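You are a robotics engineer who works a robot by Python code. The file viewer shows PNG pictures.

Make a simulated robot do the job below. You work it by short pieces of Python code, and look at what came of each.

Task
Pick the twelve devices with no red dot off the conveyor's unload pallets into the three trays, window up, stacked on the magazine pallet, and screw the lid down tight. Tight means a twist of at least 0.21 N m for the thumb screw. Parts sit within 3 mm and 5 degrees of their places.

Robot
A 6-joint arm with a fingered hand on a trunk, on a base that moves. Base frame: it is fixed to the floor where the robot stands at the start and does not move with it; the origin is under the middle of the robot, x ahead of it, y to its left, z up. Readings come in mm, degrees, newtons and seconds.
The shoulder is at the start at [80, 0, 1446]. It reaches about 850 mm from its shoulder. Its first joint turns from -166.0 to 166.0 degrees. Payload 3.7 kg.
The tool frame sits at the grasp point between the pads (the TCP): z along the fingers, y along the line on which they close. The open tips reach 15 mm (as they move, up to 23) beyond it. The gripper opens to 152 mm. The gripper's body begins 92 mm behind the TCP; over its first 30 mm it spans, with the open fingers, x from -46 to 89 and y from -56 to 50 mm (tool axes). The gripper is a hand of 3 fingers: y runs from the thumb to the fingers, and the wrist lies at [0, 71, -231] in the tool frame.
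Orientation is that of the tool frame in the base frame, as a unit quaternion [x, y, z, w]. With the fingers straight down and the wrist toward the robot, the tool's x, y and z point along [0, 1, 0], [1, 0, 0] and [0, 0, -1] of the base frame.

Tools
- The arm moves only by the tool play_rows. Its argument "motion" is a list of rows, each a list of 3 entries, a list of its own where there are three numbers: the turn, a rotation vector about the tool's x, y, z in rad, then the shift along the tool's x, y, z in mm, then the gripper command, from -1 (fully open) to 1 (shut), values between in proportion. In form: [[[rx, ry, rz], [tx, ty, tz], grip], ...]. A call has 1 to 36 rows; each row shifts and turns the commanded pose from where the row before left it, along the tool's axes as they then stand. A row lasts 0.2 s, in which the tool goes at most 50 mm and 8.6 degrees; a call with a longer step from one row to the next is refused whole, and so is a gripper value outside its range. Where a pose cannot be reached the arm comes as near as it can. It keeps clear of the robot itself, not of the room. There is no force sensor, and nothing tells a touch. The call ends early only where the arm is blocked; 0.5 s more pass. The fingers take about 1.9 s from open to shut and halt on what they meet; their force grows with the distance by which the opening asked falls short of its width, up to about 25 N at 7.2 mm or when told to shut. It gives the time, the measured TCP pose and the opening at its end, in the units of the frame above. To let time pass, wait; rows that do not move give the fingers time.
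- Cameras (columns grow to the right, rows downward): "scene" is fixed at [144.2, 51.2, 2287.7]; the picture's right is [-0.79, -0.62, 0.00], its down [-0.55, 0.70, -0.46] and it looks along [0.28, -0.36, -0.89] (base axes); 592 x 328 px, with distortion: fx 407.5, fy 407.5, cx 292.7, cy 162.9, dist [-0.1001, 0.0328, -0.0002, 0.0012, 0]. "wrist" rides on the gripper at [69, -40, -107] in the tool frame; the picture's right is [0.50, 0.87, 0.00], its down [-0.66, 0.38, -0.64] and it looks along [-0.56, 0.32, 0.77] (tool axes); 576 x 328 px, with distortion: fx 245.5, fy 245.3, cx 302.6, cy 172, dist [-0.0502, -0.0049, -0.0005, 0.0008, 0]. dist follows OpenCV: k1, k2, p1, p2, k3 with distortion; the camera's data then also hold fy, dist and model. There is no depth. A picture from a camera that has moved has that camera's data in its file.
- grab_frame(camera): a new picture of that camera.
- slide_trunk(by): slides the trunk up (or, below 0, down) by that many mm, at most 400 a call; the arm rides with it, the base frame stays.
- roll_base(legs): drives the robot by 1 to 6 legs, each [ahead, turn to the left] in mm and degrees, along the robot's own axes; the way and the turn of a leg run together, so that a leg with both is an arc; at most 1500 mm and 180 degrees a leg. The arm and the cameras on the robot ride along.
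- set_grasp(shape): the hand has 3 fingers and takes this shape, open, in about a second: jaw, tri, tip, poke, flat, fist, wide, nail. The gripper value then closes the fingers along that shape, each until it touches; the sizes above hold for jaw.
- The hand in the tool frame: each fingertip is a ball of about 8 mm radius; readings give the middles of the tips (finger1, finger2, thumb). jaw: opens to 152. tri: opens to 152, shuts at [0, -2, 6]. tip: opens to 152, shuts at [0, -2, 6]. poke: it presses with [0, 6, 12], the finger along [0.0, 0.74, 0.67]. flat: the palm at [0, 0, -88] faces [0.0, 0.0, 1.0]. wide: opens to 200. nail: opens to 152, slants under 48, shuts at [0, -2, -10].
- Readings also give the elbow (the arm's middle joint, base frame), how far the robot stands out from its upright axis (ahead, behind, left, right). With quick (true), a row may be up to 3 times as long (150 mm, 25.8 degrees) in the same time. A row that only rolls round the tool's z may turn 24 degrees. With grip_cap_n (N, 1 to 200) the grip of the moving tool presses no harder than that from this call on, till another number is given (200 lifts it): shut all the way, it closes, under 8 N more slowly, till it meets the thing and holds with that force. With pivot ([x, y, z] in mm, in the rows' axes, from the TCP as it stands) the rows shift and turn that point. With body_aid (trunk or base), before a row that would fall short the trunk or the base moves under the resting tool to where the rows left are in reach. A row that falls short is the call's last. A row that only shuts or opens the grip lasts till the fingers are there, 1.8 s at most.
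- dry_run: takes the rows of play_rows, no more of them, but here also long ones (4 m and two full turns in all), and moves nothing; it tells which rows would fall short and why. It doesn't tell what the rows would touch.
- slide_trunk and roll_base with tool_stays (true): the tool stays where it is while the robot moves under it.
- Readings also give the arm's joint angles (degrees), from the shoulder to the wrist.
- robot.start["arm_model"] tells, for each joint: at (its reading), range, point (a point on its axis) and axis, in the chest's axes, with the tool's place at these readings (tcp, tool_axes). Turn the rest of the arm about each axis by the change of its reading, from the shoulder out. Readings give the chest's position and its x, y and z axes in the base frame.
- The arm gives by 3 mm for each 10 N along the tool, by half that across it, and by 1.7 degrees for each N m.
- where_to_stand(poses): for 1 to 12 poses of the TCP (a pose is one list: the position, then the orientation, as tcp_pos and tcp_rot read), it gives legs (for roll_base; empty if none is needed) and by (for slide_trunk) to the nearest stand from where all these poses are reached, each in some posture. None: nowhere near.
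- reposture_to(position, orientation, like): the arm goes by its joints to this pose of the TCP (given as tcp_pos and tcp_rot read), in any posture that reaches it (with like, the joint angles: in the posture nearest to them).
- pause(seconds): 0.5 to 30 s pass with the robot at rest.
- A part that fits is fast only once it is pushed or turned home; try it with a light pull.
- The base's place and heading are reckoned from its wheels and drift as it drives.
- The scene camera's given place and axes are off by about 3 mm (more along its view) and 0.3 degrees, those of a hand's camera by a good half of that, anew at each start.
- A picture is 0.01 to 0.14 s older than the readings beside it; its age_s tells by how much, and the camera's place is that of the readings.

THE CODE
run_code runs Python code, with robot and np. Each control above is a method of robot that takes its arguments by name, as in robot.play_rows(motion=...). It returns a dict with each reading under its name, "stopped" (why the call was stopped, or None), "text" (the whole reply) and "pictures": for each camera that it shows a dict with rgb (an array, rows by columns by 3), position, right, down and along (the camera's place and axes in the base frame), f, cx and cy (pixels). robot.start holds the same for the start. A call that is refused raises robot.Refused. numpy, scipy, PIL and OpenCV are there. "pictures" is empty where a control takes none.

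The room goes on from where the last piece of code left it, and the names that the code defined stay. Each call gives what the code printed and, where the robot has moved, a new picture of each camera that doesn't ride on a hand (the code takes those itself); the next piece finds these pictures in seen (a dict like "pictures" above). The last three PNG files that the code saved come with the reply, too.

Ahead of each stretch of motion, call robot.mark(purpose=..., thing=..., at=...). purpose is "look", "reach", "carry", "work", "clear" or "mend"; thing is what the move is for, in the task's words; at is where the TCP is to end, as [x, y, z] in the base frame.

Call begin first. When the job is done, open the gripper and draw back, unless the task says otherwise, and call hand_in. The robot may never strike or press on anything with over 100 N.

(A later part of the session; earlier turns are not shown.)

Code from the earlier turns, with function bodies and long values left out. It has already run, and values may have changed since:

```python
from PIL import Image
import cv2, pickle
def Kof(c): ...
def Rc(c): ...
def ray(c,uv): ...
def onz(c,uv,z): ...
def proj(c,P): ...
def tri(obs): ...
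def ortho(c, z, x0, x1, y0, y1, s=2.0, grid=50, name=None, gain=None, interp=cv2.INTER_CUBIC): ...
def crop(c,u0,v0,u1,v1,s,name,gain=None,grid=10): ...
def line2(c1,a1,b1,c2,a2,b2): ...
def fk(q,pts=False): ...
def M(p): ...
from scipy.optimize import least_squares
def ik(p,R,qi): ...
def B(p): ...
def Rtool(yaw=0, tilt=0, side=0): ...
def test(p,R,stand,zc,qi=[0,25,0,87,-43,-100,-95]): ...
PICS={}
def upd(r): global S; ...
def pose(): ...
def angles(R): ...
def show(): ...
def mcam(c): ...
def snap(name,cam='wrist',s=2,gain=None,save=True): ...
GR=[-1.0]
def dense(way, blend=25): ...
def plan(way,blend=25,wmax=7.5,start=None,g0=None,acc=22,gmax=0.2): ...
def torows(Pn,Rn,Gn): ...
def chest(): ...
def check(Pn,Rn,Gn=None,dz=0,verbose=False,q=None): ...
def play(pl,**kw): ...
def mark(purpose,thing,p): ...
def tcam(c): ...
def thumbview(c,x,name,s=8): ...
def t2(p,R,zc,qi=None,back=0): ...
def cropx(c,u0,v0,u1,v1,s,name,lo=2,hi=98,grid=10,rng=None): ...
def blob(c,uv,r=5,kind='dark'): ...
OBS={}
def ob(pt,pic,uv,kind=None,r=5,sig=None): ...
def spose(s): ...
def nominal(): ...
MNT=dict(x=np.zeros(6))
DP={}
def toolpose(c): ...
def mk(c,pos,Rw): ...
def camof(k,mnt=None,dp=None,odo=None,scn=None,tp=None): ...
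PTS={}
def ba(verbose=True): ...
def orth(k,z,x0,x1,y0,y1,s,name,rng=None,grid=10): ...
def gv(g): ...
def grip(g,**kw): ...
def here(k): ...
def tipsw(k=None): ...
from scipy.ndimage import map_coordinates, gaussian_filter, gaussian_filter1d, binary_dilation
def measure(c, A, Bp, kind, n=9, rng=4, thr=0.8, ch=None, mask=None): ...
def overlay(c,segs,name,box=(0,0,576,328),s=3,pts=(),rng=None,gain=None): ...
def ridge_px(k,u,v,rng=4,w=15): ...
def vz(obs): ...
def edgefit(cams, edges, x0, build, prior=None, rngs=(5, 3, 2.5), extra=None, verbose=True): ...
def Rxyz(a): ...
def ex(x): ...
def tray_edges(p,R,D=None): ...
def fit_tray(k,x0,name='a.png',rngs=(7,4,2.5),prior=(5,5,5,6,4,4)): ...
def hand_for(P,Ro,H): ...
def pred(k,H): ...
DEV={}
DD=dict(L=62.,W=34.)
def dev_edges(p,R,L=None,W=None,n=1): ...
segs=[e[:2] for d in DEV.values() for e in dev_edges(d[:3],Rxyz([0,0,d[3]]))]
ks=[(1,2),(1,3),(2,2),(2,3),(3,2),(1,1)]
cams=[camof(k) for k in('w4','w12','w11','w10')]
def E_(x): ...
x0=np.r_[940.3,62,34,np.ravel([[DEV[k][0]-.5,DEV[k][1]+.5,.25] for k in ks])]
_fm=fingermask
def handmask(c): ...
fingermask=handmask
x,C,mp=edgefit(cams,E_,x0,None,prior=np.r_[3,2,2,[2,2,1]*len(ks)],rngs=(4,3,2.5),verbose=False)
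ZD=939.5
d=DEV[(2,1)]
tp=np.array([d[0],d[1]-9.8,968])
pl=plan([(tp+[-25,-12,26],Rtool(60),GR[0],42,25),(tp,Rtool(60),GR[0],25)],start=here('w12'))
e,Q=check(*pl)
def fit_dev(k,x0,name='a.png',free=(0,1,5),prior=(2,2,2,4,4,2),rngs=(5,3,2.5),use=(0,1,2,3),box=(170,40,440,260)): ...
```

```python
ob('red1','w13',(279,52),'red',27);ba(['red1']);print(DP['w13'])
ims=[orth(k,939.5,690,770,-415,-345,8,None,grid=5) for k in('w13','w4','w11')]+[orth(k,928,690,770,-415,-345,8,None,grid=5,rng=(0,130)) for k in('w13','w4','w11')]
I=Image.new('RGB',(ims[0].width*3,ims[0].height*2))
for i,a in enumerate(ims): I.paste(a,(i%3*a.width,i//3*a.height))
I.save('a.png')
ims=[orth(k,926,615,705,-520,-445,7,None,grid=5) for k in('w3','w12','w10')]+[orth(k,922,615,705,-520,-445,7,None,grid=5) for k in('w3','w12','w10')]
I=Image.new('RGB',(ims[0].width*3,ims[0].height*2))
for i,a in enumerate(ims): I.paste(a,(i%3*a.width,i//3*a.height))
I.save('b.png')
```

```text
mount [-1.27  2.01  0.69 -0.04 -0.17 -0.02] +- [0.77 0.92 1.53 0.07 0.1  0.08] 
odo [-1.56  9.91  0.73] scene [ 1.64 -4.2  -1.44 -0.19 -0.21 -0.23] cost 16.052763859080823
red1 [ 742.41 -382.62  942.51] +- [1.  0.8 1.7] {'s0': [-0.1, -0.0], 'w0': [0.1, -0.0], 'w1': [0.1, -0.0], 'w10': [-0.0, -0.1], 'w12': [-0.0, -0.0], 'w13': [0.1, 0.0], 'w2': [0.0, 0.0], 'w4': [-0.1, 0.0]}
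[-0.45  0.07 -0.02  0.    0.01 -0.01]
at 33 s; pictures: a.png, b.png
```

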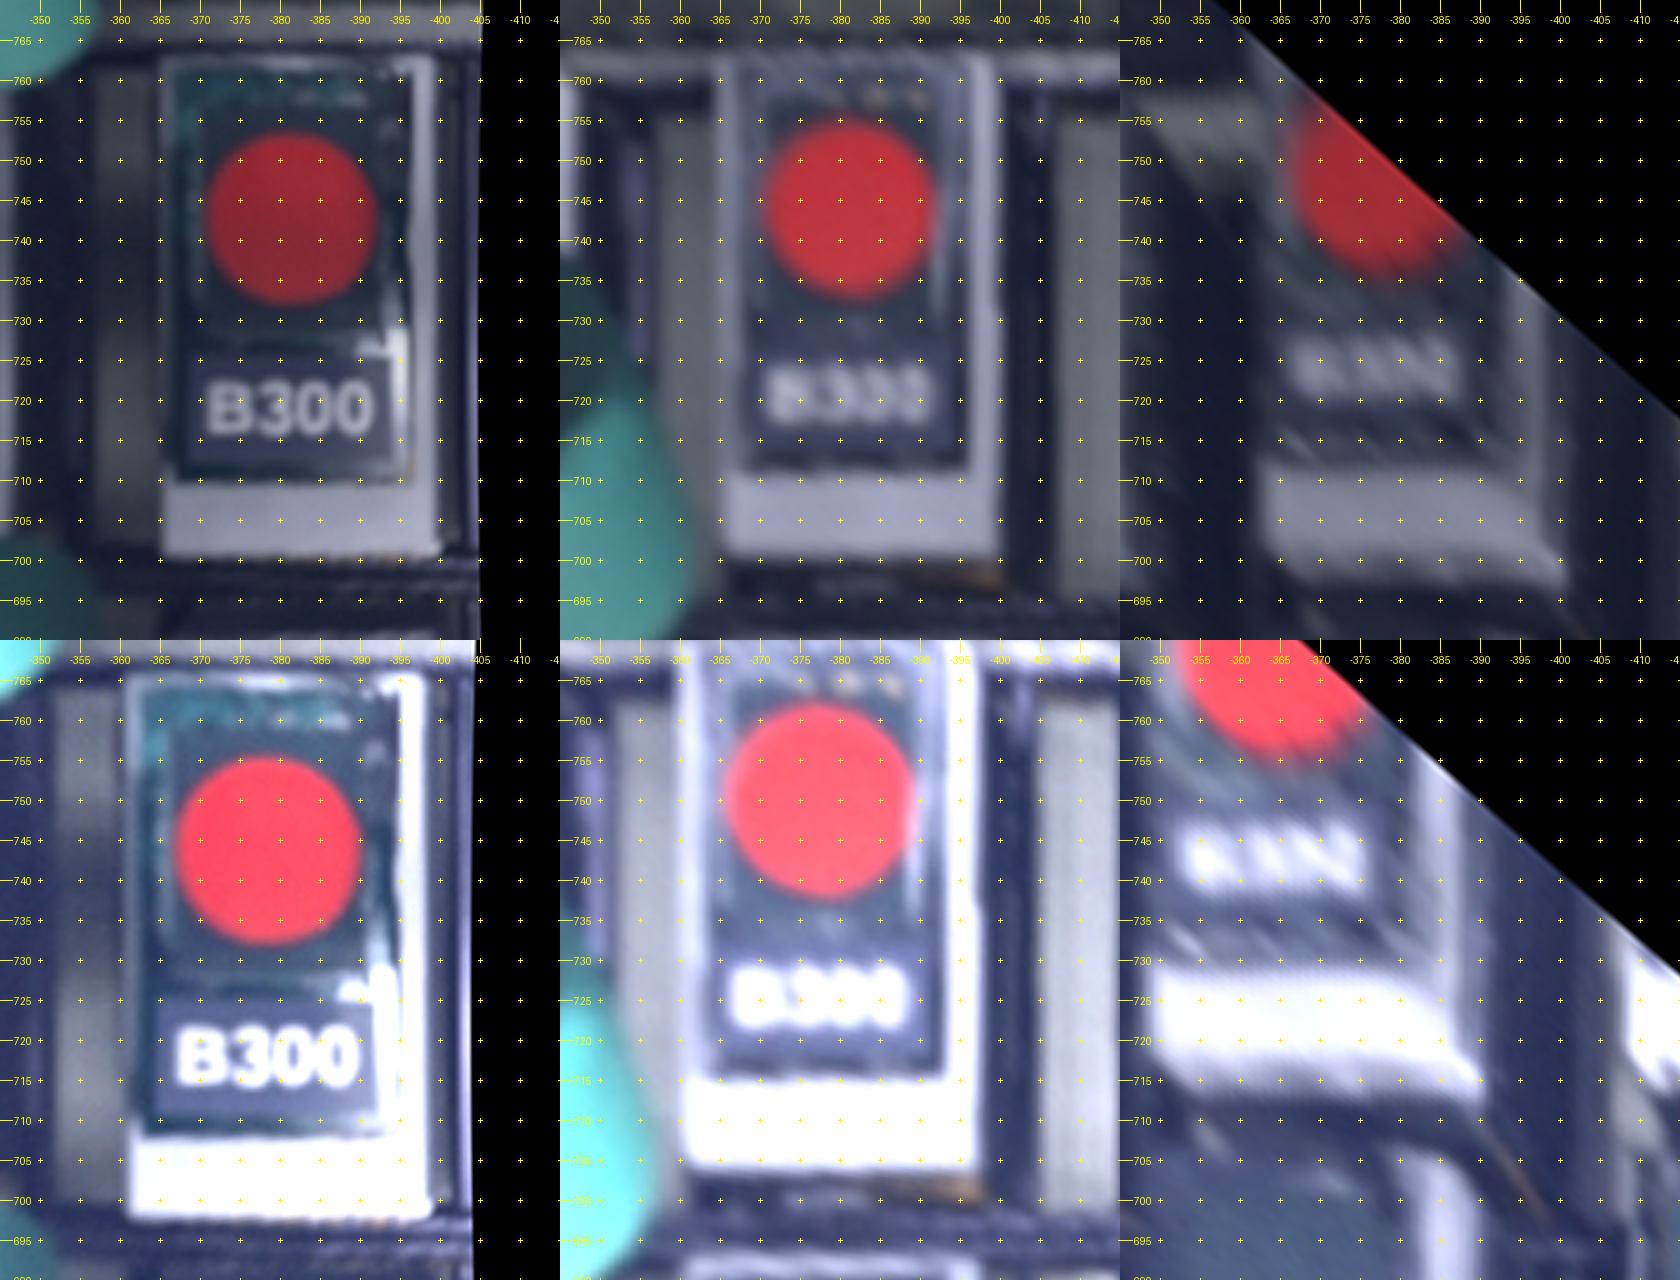

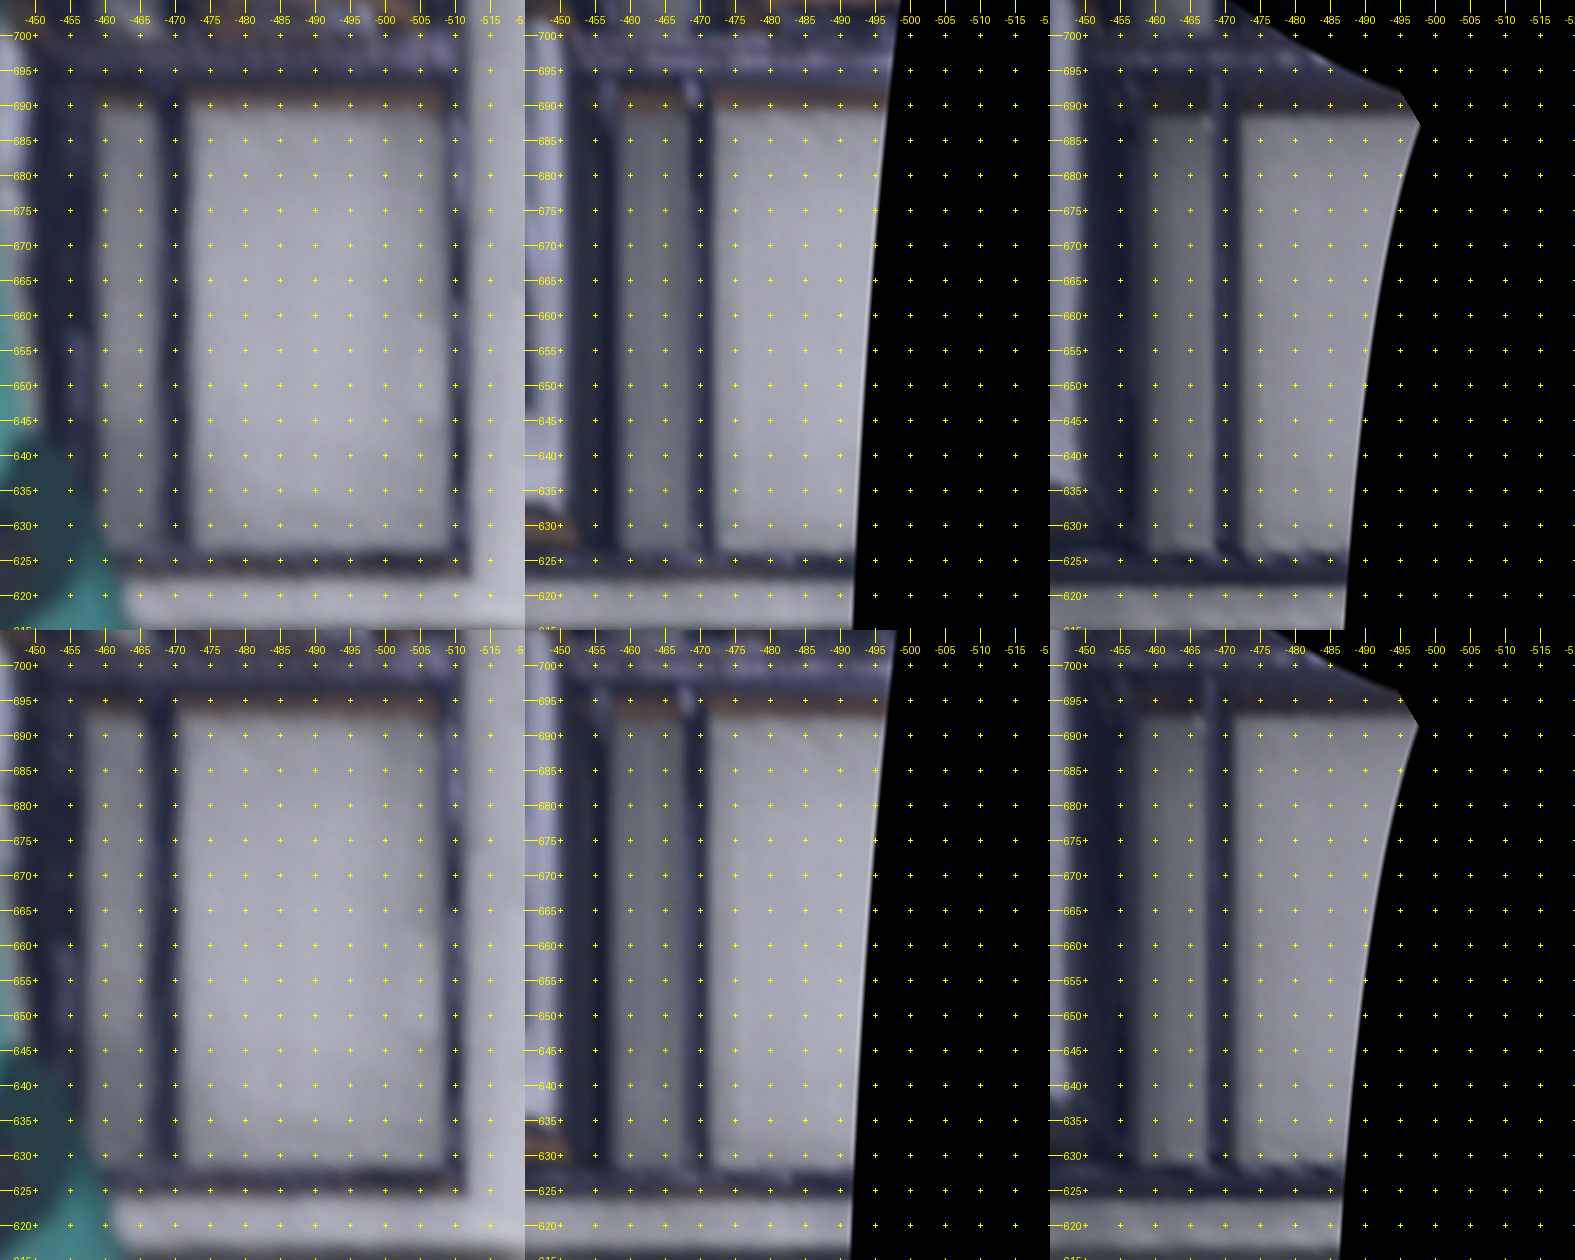

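```python
DD.update(L=62.4,W=34.3);ZD=941.
def dev_edges(p,R,L=None,W=None,n=1):
    a=(L or DD['L'])/2;b=(W or DD['W'])/2
    E=[((-a+3,-b,-1.8),(a-3,-b,-1.8),(0,1,0),10*n),((-a+1,b,0),(-a+8,b,0),(0,-1,0),2*n),((-a,-b+3,0),(-a,b-3,0),(1,0,0),6*n),((a,-b+3,0),(a,b-3,0),(-1,0,0),6*n)]
    return [(p+R@np.array(A_,float),p+R@np.array(B_,float),R@np.array(k,float),n_) for A_,B_,k,n_ in E]
def patch(c,p,R,a0,a1,b0,b1,z,s=4):
    A_,B_=np.meshgrid(np.arange(a0,a1,1/s),np.arange(b0,b1,1/s),indexing='ij')
    uv=proj(c,p+np.c_[A_.ravel(),B_.ravel(),np.full(A_.size,z)]@R.T).astype(np.float32)
    return cv2.remap(c['rgb'].mean(2).astype(np.float32),uv[:,0].reshape(A_.shape),uv[:,1].reshape(A_.shape),cv2.INTER_CUBIC)
xr,_=fit_dev('w13',[731.8,-382.4,ZD,0,0,0],'b.png',box=(200,0,400,120))
TPL=gaussian_filter(patch(camof('w13'),xr[:3],Rxyz(xr[3:]),-18,-7,-12,12,1.5),1.5)
def label(k,x,m=4):
    c=camof(k);P=patch(c,x[:3],Rxyz(x[3:]),-18-m,-7+m,-12-m,12+m,1.5)
    r_=cv2.matchTemplate(P,TPL,cv2.TM_CCOEFF_NORMED);r_=cv2.resize(r_,None,fx=4,fy=4,interpolation=cv2.INTER_CUBIC);i,j=np.unravel_index(r_.argmax(),r_.shape)
    off=np.array([(i+.5)/4-.5,(j+.5)/4-.5,0])/4-[m,m,0]
    return x[:3]+Rxyz(x[3:])@off,float(r_.max())
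x13,_=fit_dev('w13',[731.8,-329,ZD,0,0,0]);print(label('w13',x13),label('w13',xr),label('w4',xr))
tp=np.array([731.9,-338.5,942.8])
pl=plan([(tp+[0,0,12],Rtool(60),GR[0],14,0),(tp,Rtool(60),GR[0],7)],start=here('w13'))
play(pl);show();snap('w14',s=2,gain=0.8);print(here('w14')[0],angles(here('w14')[1]));print(tipsw('w14'))
x14,_=fit_dev('w14',x13,None);print(label('w14',x14))
```

```text
edges [(0, 0, 20, -0.2), (0, 1, 4, 1.3), (0, 2, 12, 0.3), (0, 3, 12, -0.4)]
w13 dev [ 731.74 -382.27  941.      0.      0.      0.44] +- [0.05 0.04 0.13] rel TCP [  0.36 -44.61 -27.33]
edges [(0, 0, 19, 0.1), (0, 1, 4, -1.0), (0, 2, 7, 0.3), (0, 3, 6, -0.3)]
w13 dev [ 731.68 -329.3   941.      0.      0.     -0.44] +- [0.08 0.06 0.22] rel TCP [  0.3    8.37 -27.33]
(array([ 731.6 , -328.14,  941.  ]), 0.8888863325119019) (array([ 731.77, -382.24,  941.  ]), 0.9942231178283691) (array([ 732.08, -382.12,  941.  ]), 0.8678696751594543)
t 34.4 p [ 732.4  -338.86  942.1 ] yaw/tilt/side [60.02  0.35 -0.31] gap 56.1 q [-6.7, 28.1, 0.0, 77.9, -25.5, -74.4, -140.6] chest [ 142.35 -381.04 1418.3 ] stop None
  tips [[31.0, 18.1, 5.9], [-32.1, 17.9, 5.8], [-0.3, -36.4, 6.7]]
[ 732.01 -339.19  942.04] [60.03  0.35 -0.27]
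[[ 700.88 -357.03  936.04]
 [ 732.57 -302.47  936.08]
 [ 763.74 -357.14  935.62]]
edges [(0, 0, 17, 0.1), (0, 1, 4, -0.3), (0, 2, 12, 0.5), (0, 3, 8, -1.4)]
w14 dev [ 731.69 -331.02  941.      0.      0.      0.44] +- [0.08 0.06 0.2 ] rel TCP [-0.32  8.18 -1.04]
(array([ 731.59, -329.3 ,  941.  ]), 0.8442584872245789)
at 34 s; pictures: scene, b.png, a.png, w14.png
```

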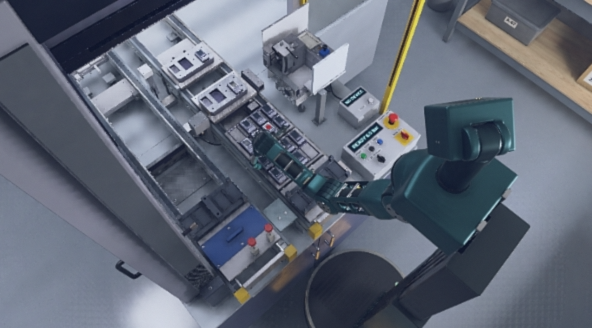

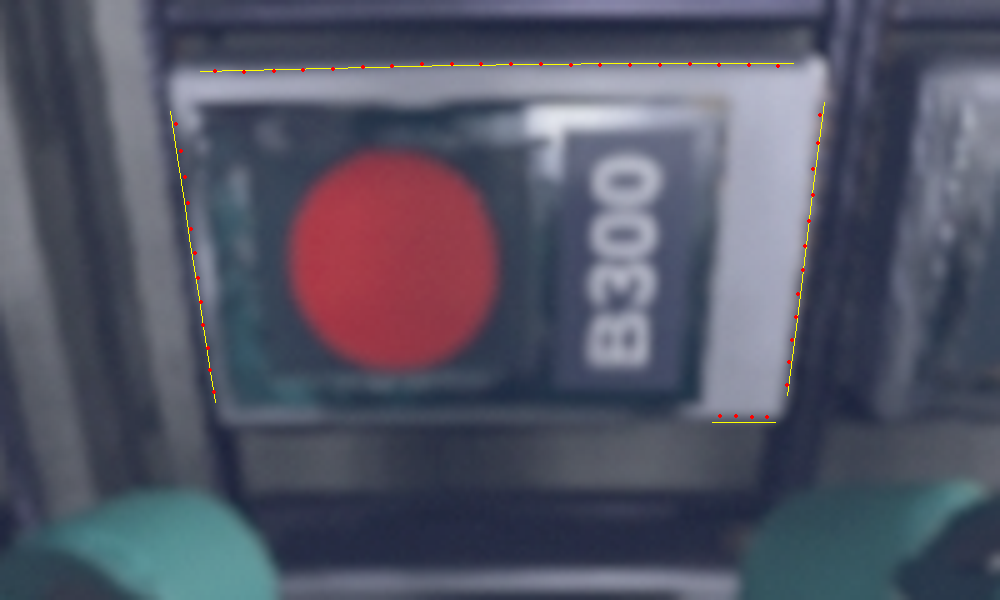

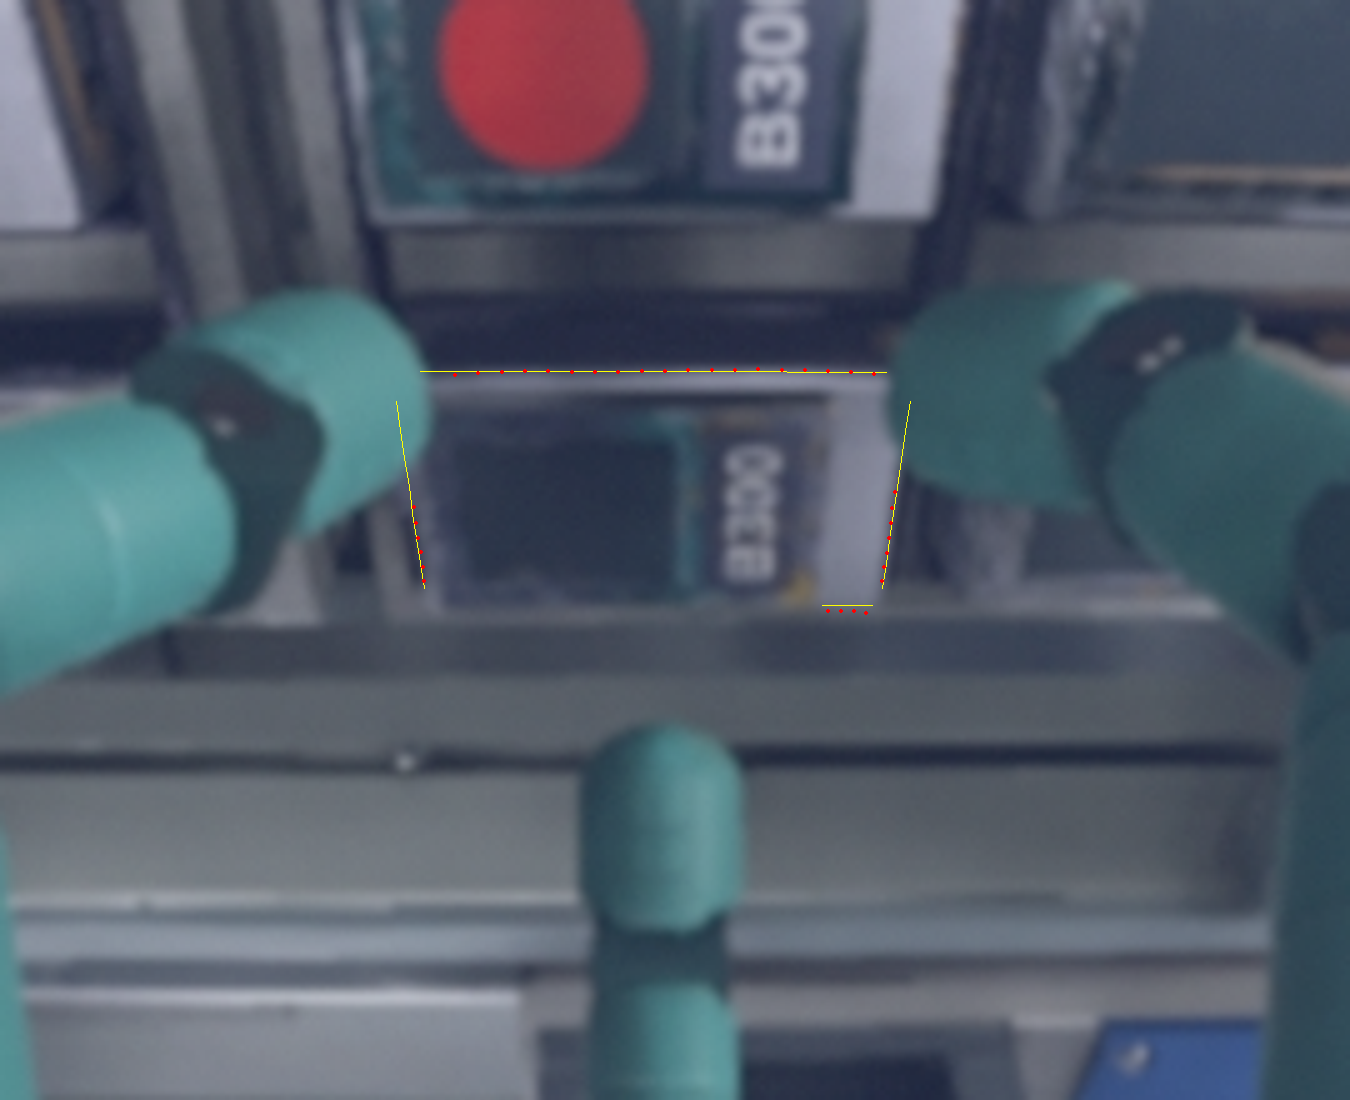

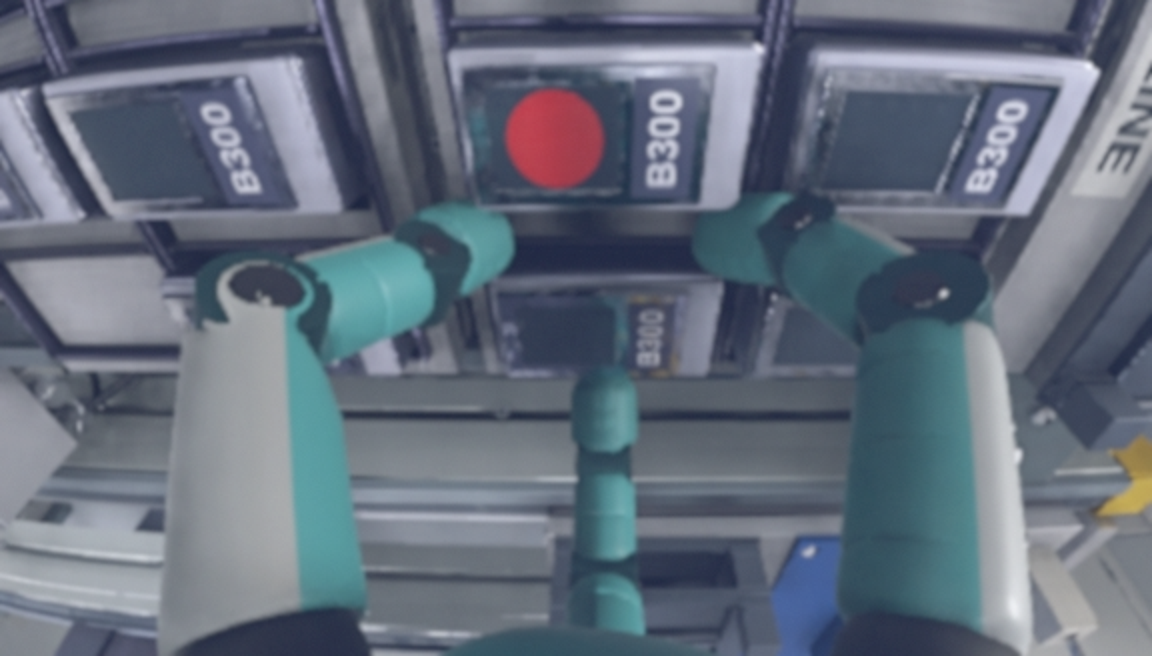

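```python
cropx(PICS['w14'],200,80,410,235,7,'a.png',rng=(0,170))
c=camof('w14');b=blob(PICS['w14'],(277.5,69),32,'red');print(b,proj(c,PTS['red1']),onz(c,b,942.5))
im=PICS['w14']['rgb'].astype(float);rr=(im[...,0]-im[...,1])[30:110,240:320];m=rr>rr.max()*.5;V,U=np.nonzero(m);P=onz(c,np.c_[U+240,V+30],942.5);print('dot size',np.ptp(P,axis=0),P.std(0)*4)
c=camof('w13');im=PICS['w13']['rgb'].astype(float);rr=(im[...,0]-im[...,1])[20:90,245:315];m=rr>rr.max()*.5;V,U=np.nonzero(m);P=onz(c,np.c_[U+245,V+20],942.5);print('dot size',np.ptp(P,axis=0),P.std(0)*4)
```

```text
(np.float64(276.60793581690405), np.float64(68.78720000552826)) [[276.68  71.51]] [ 742.36 -383.75  942.5 ]
dot size [19.88 19.96  0.  ] [20.06 20.19  0.  ]
dot size [19.97 19.62  0.  ] [20.3  20.15  0.  ]
at 34 s; pictures: a.png
```

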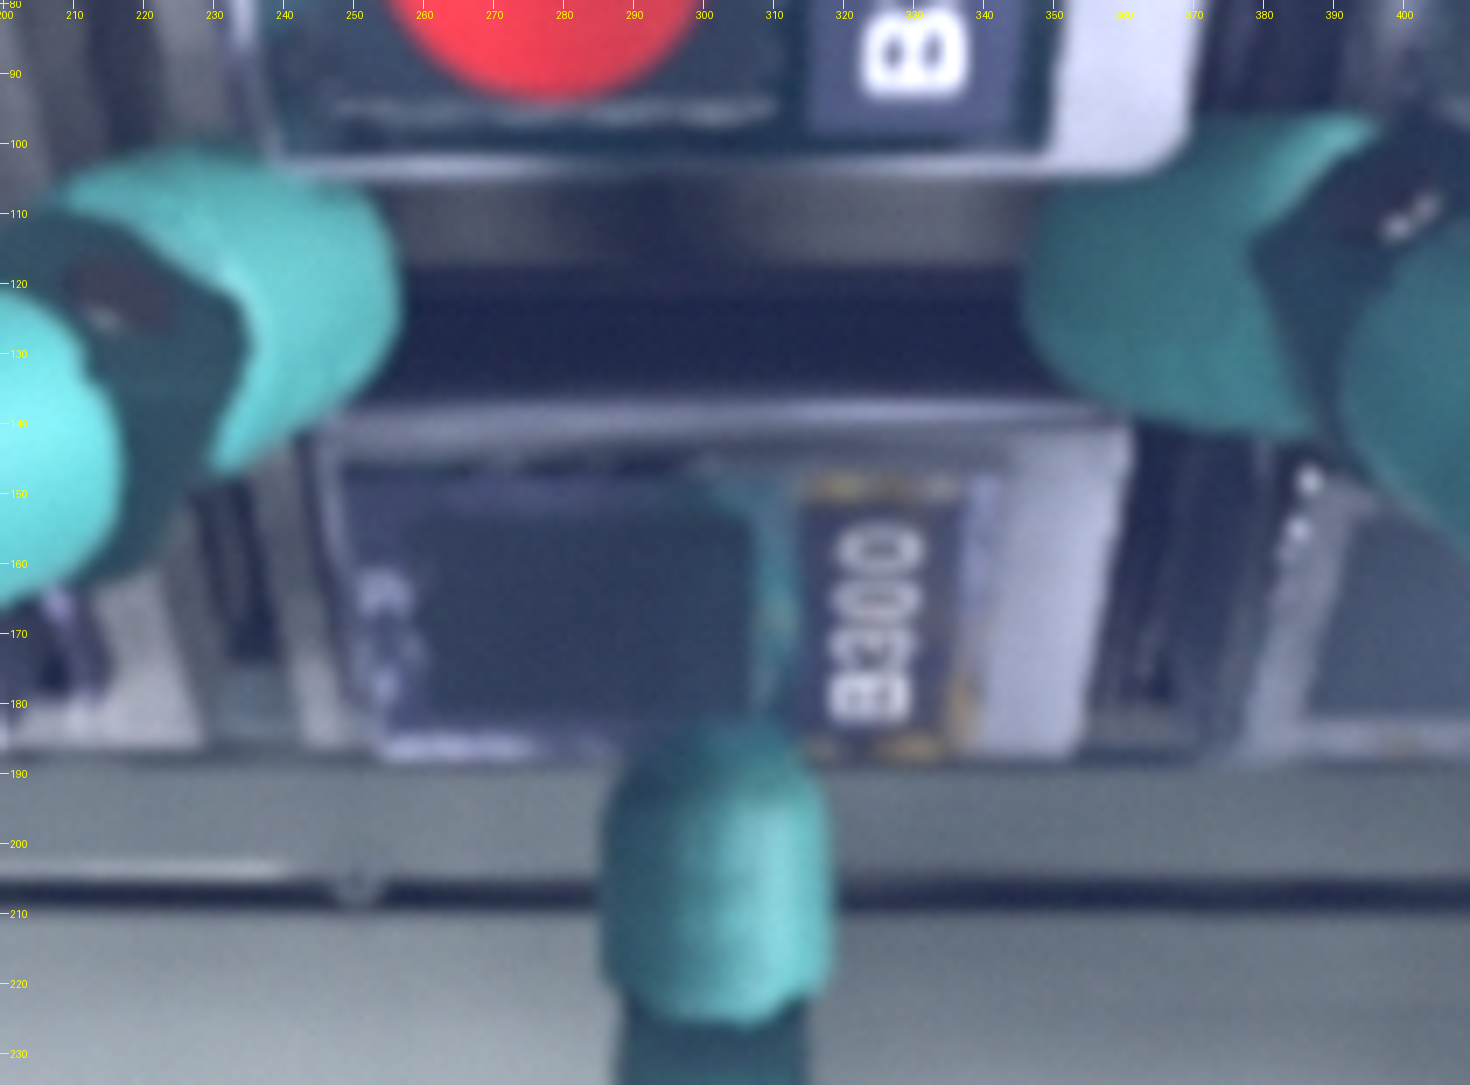

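```python
grip(gv(42),grip_cap_n=6);show();snap('w15',s=2,gain=0.8,save=False);print(tipsw('w15'))
x15,_=fit_dev('w15',x14,None);print(label('w15',x15))
p,R=here('w15')
mark('carry','device to the first tray',(527,-375,960))
pl=plan([(p+[0,0,10],R,GR[0],10,0),(p+[0,0,32],R,GR[0],22)],start=(p,R))
play(pl);show();snap('w16',s=3,gain=0.8);print(here('w16')[0]);print(tipsw('w16'))
x16,H=fit_dev('w16',x15+[0,0,32,0,0,0],free=(0,1,2,3,4,5));print(label('w16',x16))
```

```text
t 35.1 p [ 731.52 -340.32  942.4 ] yaw/tilt/side [60.02  0.35 -0.31] gap 48.2 q [-6.6, 28.1, 0.0, 77.9, -25.4, -74.3, -140.7] chest [ 142.52 -381.42 1418.2 ] stop None
  tips [[29.4, 17.0, 7.0], [-29.2, 16.8, 6.2], [0.7, -32.8, 5.9]]
[[ 702.2  -356.44  935.38]
 [ 731.62 -305.76  936.21]
 [ 759.67 -356.42  936.9 ]]
edges [(0, 0, 14, 0.1), (0, 1, 4, -0.1), (0, 2, 12, 0.3), (0, 3, 8, -0.9)]
w15 dev [ 731.19 -330.93  941.      0.      0.     -1.38] +- [0.06 0.08 0.24] rel TCP [-0.36  8.49 -1.53]
(array([ 731.08, -329.02,  941.  ]), 0.8744673132896423)
t 36.2 p [ 732.35 -339.78  974.3 ] yaw/tilt/side [60.13  0.29 -0.22] gap 48.8 q [-6.5, 29.2, 0.0, 82.9, -24.7, -79.8, -143.4] chest [ 143.77 -381.02 1418.1 ] stop None
  tips [[24.6, 14.2, 5.7], [-29.2, 16.8, 6.2], [-0.5, -30.3, 4.9]]
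[ 732.41 -339.87  973.89]
[[ 707.85 -354.11  968.1 ]
 [ 732.47 -306.2   967.58]
 [ 758.93 -354.58  969.19]]
edges [(0, 0, 12, 0.0), (0, 1, 4, -0.2), (0, 2, 9, 0.1), (0, 3, 5, -0.0)]
w16 dev [ 729.23 -328.74  972.87    9.14  -12.71   -4.04] +- [0.23 0.74 1.08 1.01 1.7  0.87] rel TCP [-3.18 11.13 -1.03]
(array([ 731.49, -327.63,  973.57]), 0.7448524236679077)
at 36 s; pictures: scene, w16.png, a.png
```

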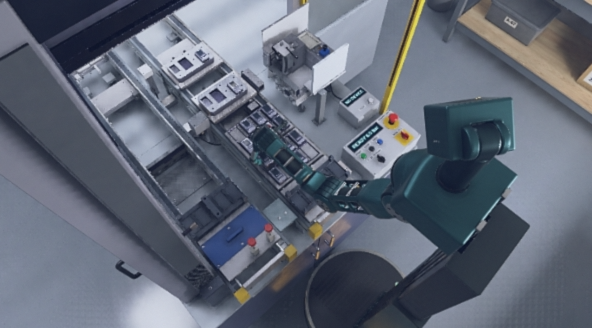

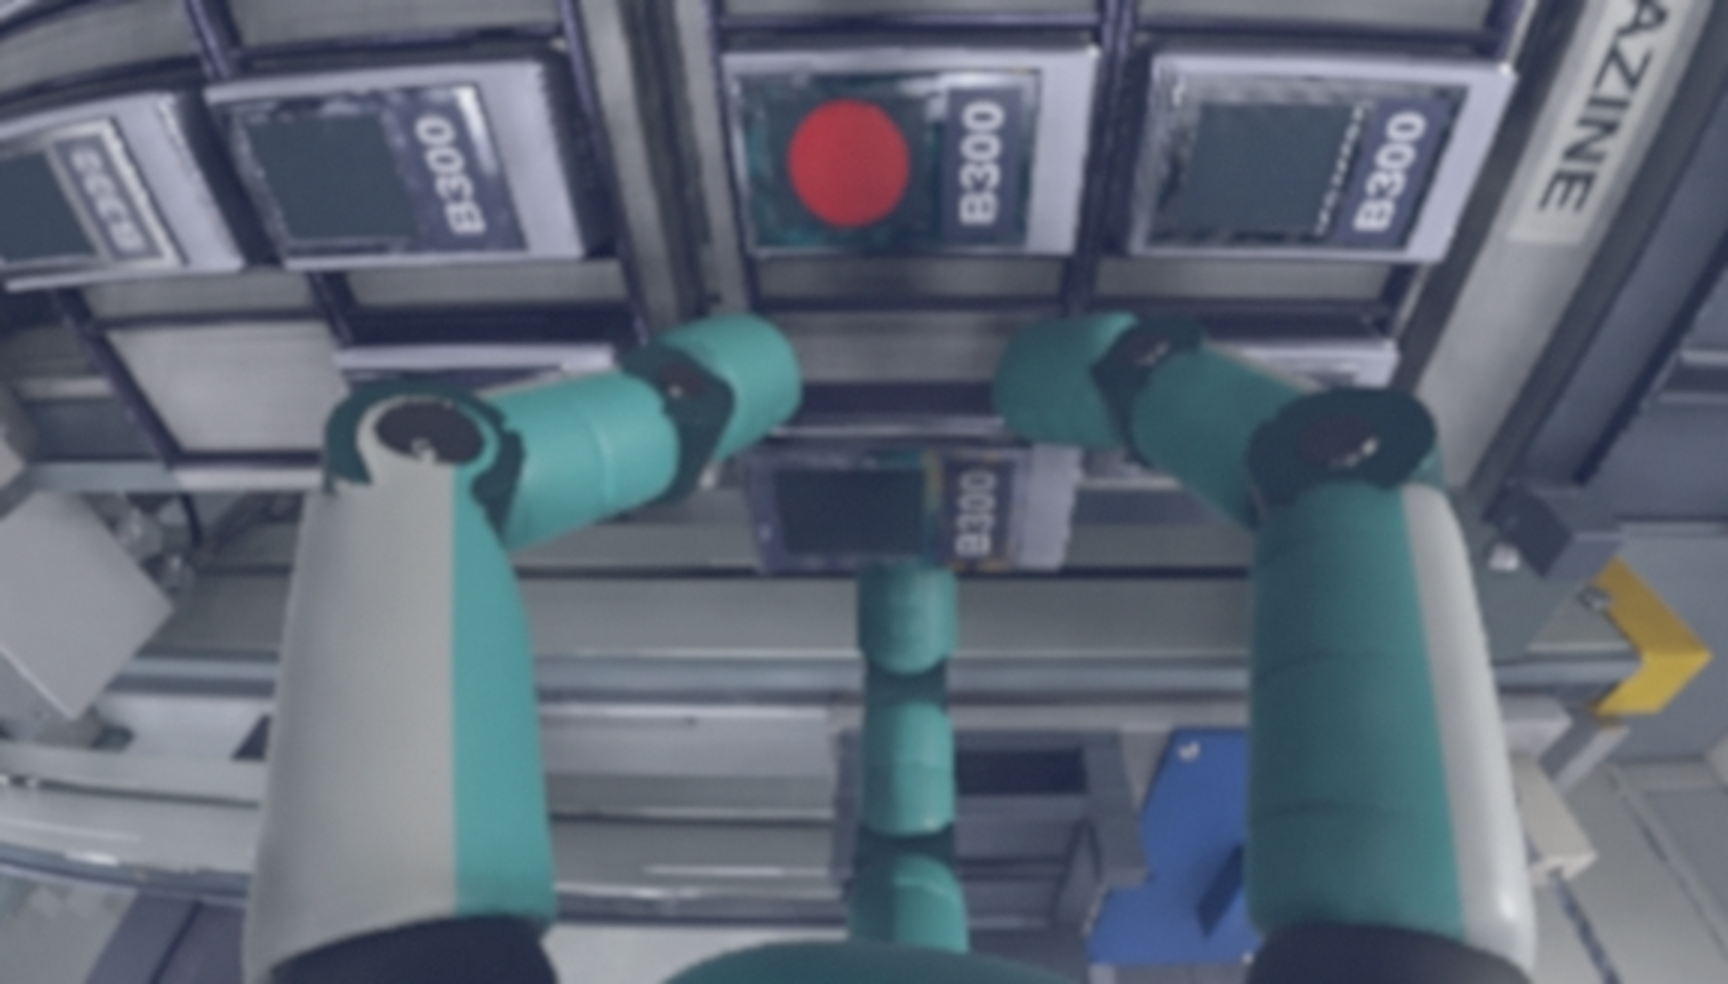

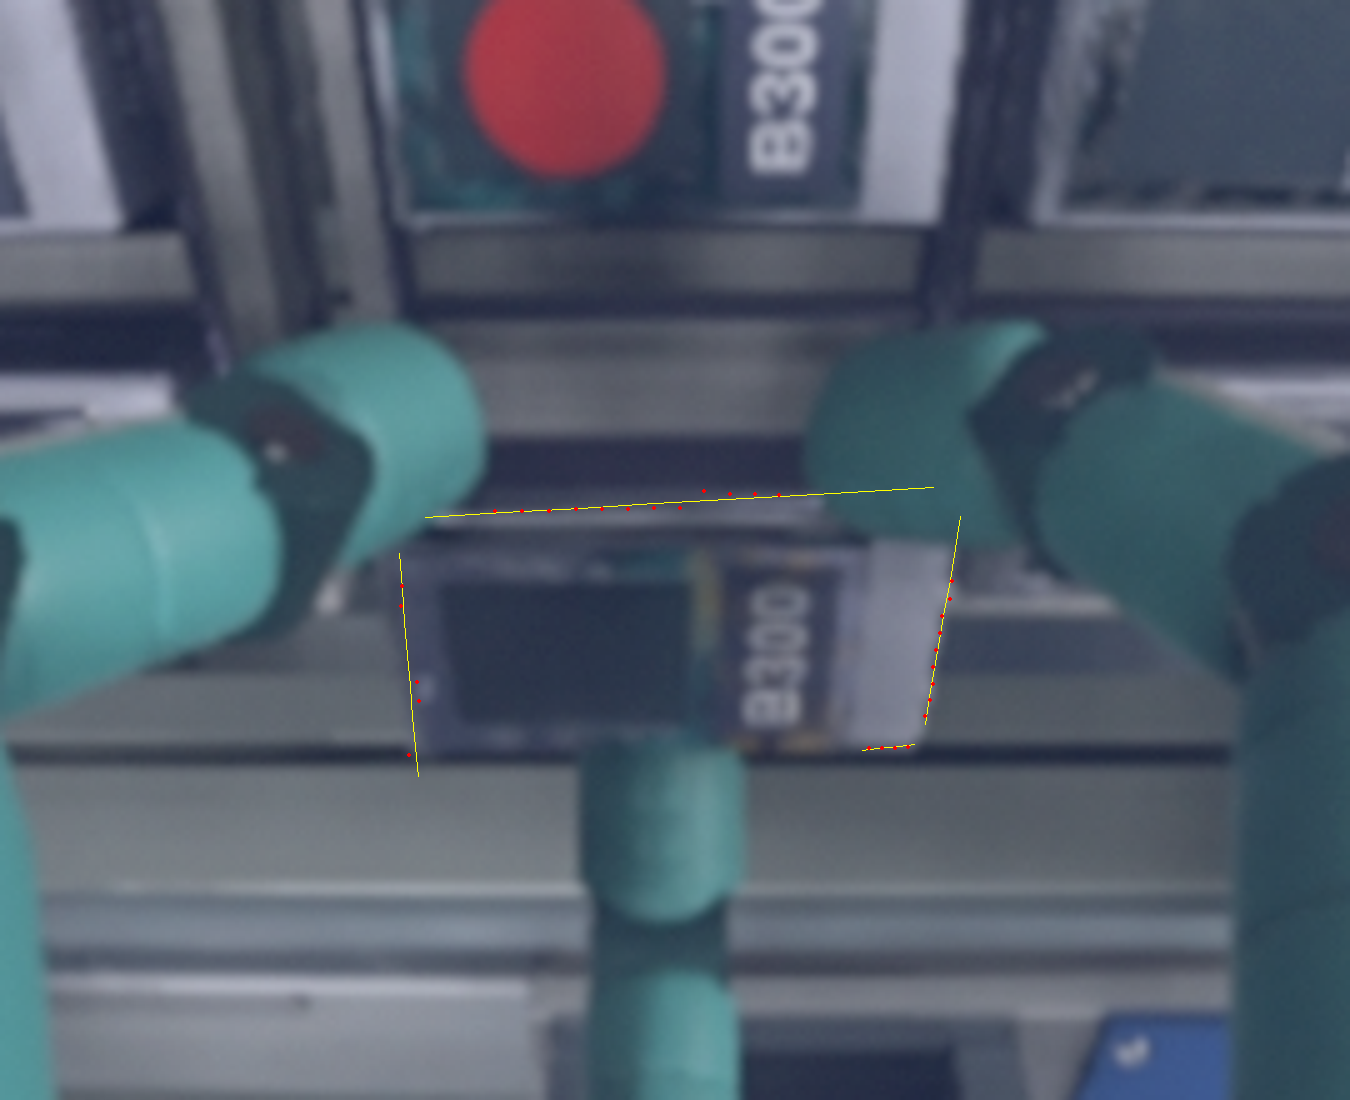

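```python
import inspect
def ba(verbose=True):
    names=[p for p in OBS if len(OBS[p])>1];pics=sorted({k for p in names for k in OBS[p]});ws=[k for k in pics if k[0]=='w']
    TP={k:toolpose(PICS[k]) for k in ws}
    X0=[PTS[p] if p in PTS else tri([(camof(k),v[0]) for k,v in OBS[p].items()])[0] for p in names]
    x0=np.r_[MNT['x'],MNT.get('odo',np.zeros(3)),MNT.get('scn',np.zeros(6)),np.ravel([DP.get(k,np.zeros(6)) for k in ws]),np.ravel(X0)]
    pr=np.r_[[1.7]*3,[.17]*3,20,20,2,4,4,6,[.3]*3,([.5]*3+[.08]*3)*len(ws)]
    by={k:[(i,OBS[p][k]) for i,p in enumerate(names) if k in OBS[p]] for k in pics}
    cache={}
    def f(x,det=False):
        X=x[len(pr):].reshape(-1,3);out=[x[:len(pr)]/pr,[(x[:2]@[-.866,.5]-RAD[0])/RAD[1]]];D={}
        for k in pics:
            j=15+6*ws.index(k) if k in ws else 0
            key=(k,x[:15].tobytes(),x[j:j+6].tobytes())
            if key not in cache:
                if len(cache)>3000: cache.clear()
                cache[key]=camof(k,x[:6],x[j:j+6],x[6:9],x[9:15],TP.get(k))
            e=proj(cache[key],X[[i for i,_ in by[k]]])-np.array([o[0] for _,o in by[k]])
            out.append((e/np.array([o[1] for _,o in by[k]])[:,None]).ravel())
            if det:
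                for (i,_),ee in zip(by[k],e): D.setdefault(names[i],{})[k]=ee.round(1).tolist()
        return D if det else np.concatenate(out)
    s=least_squares(f,x0,loss='soft_l1',f_scale=2.5,x_scale='jac',max_nfev=25);x=s.x
    MNT['x']=x[:6];MNT['odo']=x[6:9];MNT['scn']=x[9:15]
    for i,k in enumerate(ws): DP[k]=x[15+6*i:21+6*i]
    C=np.sqrt(np.diag(np.linalg.pinv(s.jac.T@s.jac)));D=f(x,True)
    print('mount',MNT['x'],'+-',C[:6],'cost',round(s.cost,1))
    for i,p in enumerate(names):
        PTS[p]=x[len(pr)+3*i:len(pr)+3*i+3]
        if verbose is True or (verbose and p in verbose): print(p,PTS[p],'+-',C[len(pr)+3*i:len(pr)+3*i+3].round(1),'max res',np.abs(list(D[p].values())).max())
RAD=(0.5,0.3)
ba()
MAG=(PTS['mHf']+PTS['mHn'])/2
def fit_tray_level(k,x0,name=None,rngs=(5,3,2.5),zs=1.5):
    c=camof(k)
    x,C,mp=edgefit([c],lambda x:tray_edges(x[:3],Rxyz([0,0,x[3]])),x0,None,prior=np.array([3,3,zs,1.5]),rngs=rngs,verbose=False)
    print(k,'tray',x,'+-',C)
    if name: overlay(c,[e[:2] for e in tray_edges(x[:3],Rxyz([0,0,x[3]]))],name,(150,0,460,300),4,[m[1] for m in mp],rng=(10,140))
    return x
TR=fit_tray_level('w12',np.r_[MAG+[0,0,25.5],.27]);print(MAG)
print('hole',onz(camof('w12'),blob(PICS['w12'],(273.5,135.5),9),TR[2]))
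ZD=PTS['red1'][2]-1.5
for k,dz in(('w15',0),('w16',31.5)):
    print(k,label(k,np.r_[731.4,-330,ZD+dz,0,0,0])[0]-here(k)[0])
```

```text
mount [-0.12  1.21  1.69 -0.06 -0.25  0.04] +- [0.53 0.83 1.55 0.07 0.1  0.08] cost 17.3
mHf [ 565.25 -411.01  932.12] +- [0.9 0.5 1.6] max res 0.1
mHn [ 489.35 -411.21  931.92] +- [0.8 0.5 1.6] max res 0.2
red1 [ 742.48 -383.94  941.79] +- [1.  0.5 1.8] max res 0.1
red2 [ 836.23 -437.47  942.47] +- [1.4 0.6 1.9] max res 0.5
t1Hf [ 744.02  -70.26 1000.83] +- [1.  0.9 2. ] max res 0.4
t1Hn [ 668.41  -69.96 1000.33] +- [1.  0.9 2. ] max res 1.4
lHn [545.67 -69.61 926.64] +- [1.2 0.7 2. ] max res 0.7
lHf [621.45 -69.12 926.66] +- [1.  0.7 1.9] max res 1.1
lFR [ 627.91 -177.21  926.6 ] +- [1.2 0.9 2.2] max res 0.4
lNR [ 539.31 -177.28  925.87] +- [1.  0.8 1.8] max res 0.5
lFL [627.57  39.27 926.08] +- [1.2 1.2 2.3] max res 0.7
sa [ 536.33 -257.96  907.49] +- [1.2 1.2 2.1] max res 0.4
sb [ 535.54 -228.97  908.09] +- [1.3 1.3 2.1] max res 0.8
w12 tray [ 528.75 -412.21  957.27    0.08] +- [0.08 0.07 0.15 0.07]
[ 527.3  -411.11  932.02]
hole [ 565.98 -411.92  957.27]
w15 [-0.25  9.33 -2.24]
w16 [-0.41 10.21 -2.1 ]
at 36 s; pictures: none, as the robot has not moved
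```

```python
TR=np.array([528.3,-412.0,957.4,0.2])
def pocket(i,T=None):
    T=TR if T is None else T;b={'LO':95,'LI':44,'RI':-44,'RO':-95}[i];return T[:3]+Rxyz([0,0,T[3]])@[0,b,0]
rel=np.array([-.4,9.9,-2.0])
tp=pocket('LI')+[0,.8,0]-[rel[0],rel[1],0];tp[2]=TR[2]+20
pl=plan([((660,-352,992),Rtool(60.3),GR[0],40,40),(tp+[14,2,13],Rtool(60.3),GR[0],40,14),(tp,Rtool(60.3),GR[0],15)],start=here('w16'),acc=16);e,Q=check(*pl);assert e<1
play(pl);show();snap('w17',s=3,gain=0.8);print(tp,here('w17')[0],angles(here('w17')[1]));print(tipsw('w17'))
def tray_edges_L(p,R):
    E=tray_edges(p,R);return [E[i] for i in(0,1,2,3,4,5,6,7)]
def fit_tray_level(k,x0,name=None,rngs=(4,3,2.5),zs=.5,use=(0,1,2,3,4,5,6,7),ys=.3):
    c=camof(k);EE=lambda x:[tray_edges(x[:3],Rxyz([0,0,x[3]]))[i] for i in use]
    x,C,mp=edgefit([c],EE,x0,None,prior=np.array([3,3,zs,ys]),rngs=rngs,verbose=False)
    print(k,'tray',x,'+-',C)
    if name: overlay(c,[e[:2] for e in tray_edges(x[:3],Rxyz([0,0,x[3]]))],name,(120,0,480,300),4,[m[1] for m in mp],gain=.7)
    return x
t17=fit_tray_level('w17',TR,'a.png',use=(0,1,2,3,4,5))
p=here('w17')[0];print(label('w17',np.r_[p+rel,0,0,0]),label('w17',np.r_[p+rel,0,0,0])[0]-p)
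```

```text
rows 8 ik err 0.0 qmin [  -7.   -3.    0.   83.  -25.  -96. -152.] qmax [  -5.   29.    0.  131.  -23.  -80. -144.] elbow zmin [ 241. -374. 1075.]
t 38.2 p [ 528.03 -375.51  979.6 ] yaw/tilt/side [59.87 -0.   -0.  ] gap 48.8 q [-5.8, -2.9, 0.0, 130.9, -23.7, -94.3, -150.4] chest [ 143.26 -381.   1418.1 ] stop None
  tips [[24.0, 13.2, 4.8], [-29.2, 16.8, 6.2], [-0.5, -30.3, 4.9]]
[ 528.55 -377.1   977.4 ] [ 527.33 -375.6   978.97] [59.95  0.05  0.06]
[[ 503.89 -389.75  974.13]
 [ 527.42 -341.9   972.81]
 [ 553.82 -390.33  974.08]]
w17 tray [ 528.71 -411.7   957.62    0.14] +- [0.09 0.08 0.21 0.08]
(array([ 527.03, -365.48,  976.97]), 0.7830483913421631) [-0.31 10.12 -2.  ]
at 38 s; pictures: scene, w17.png, a.png
```

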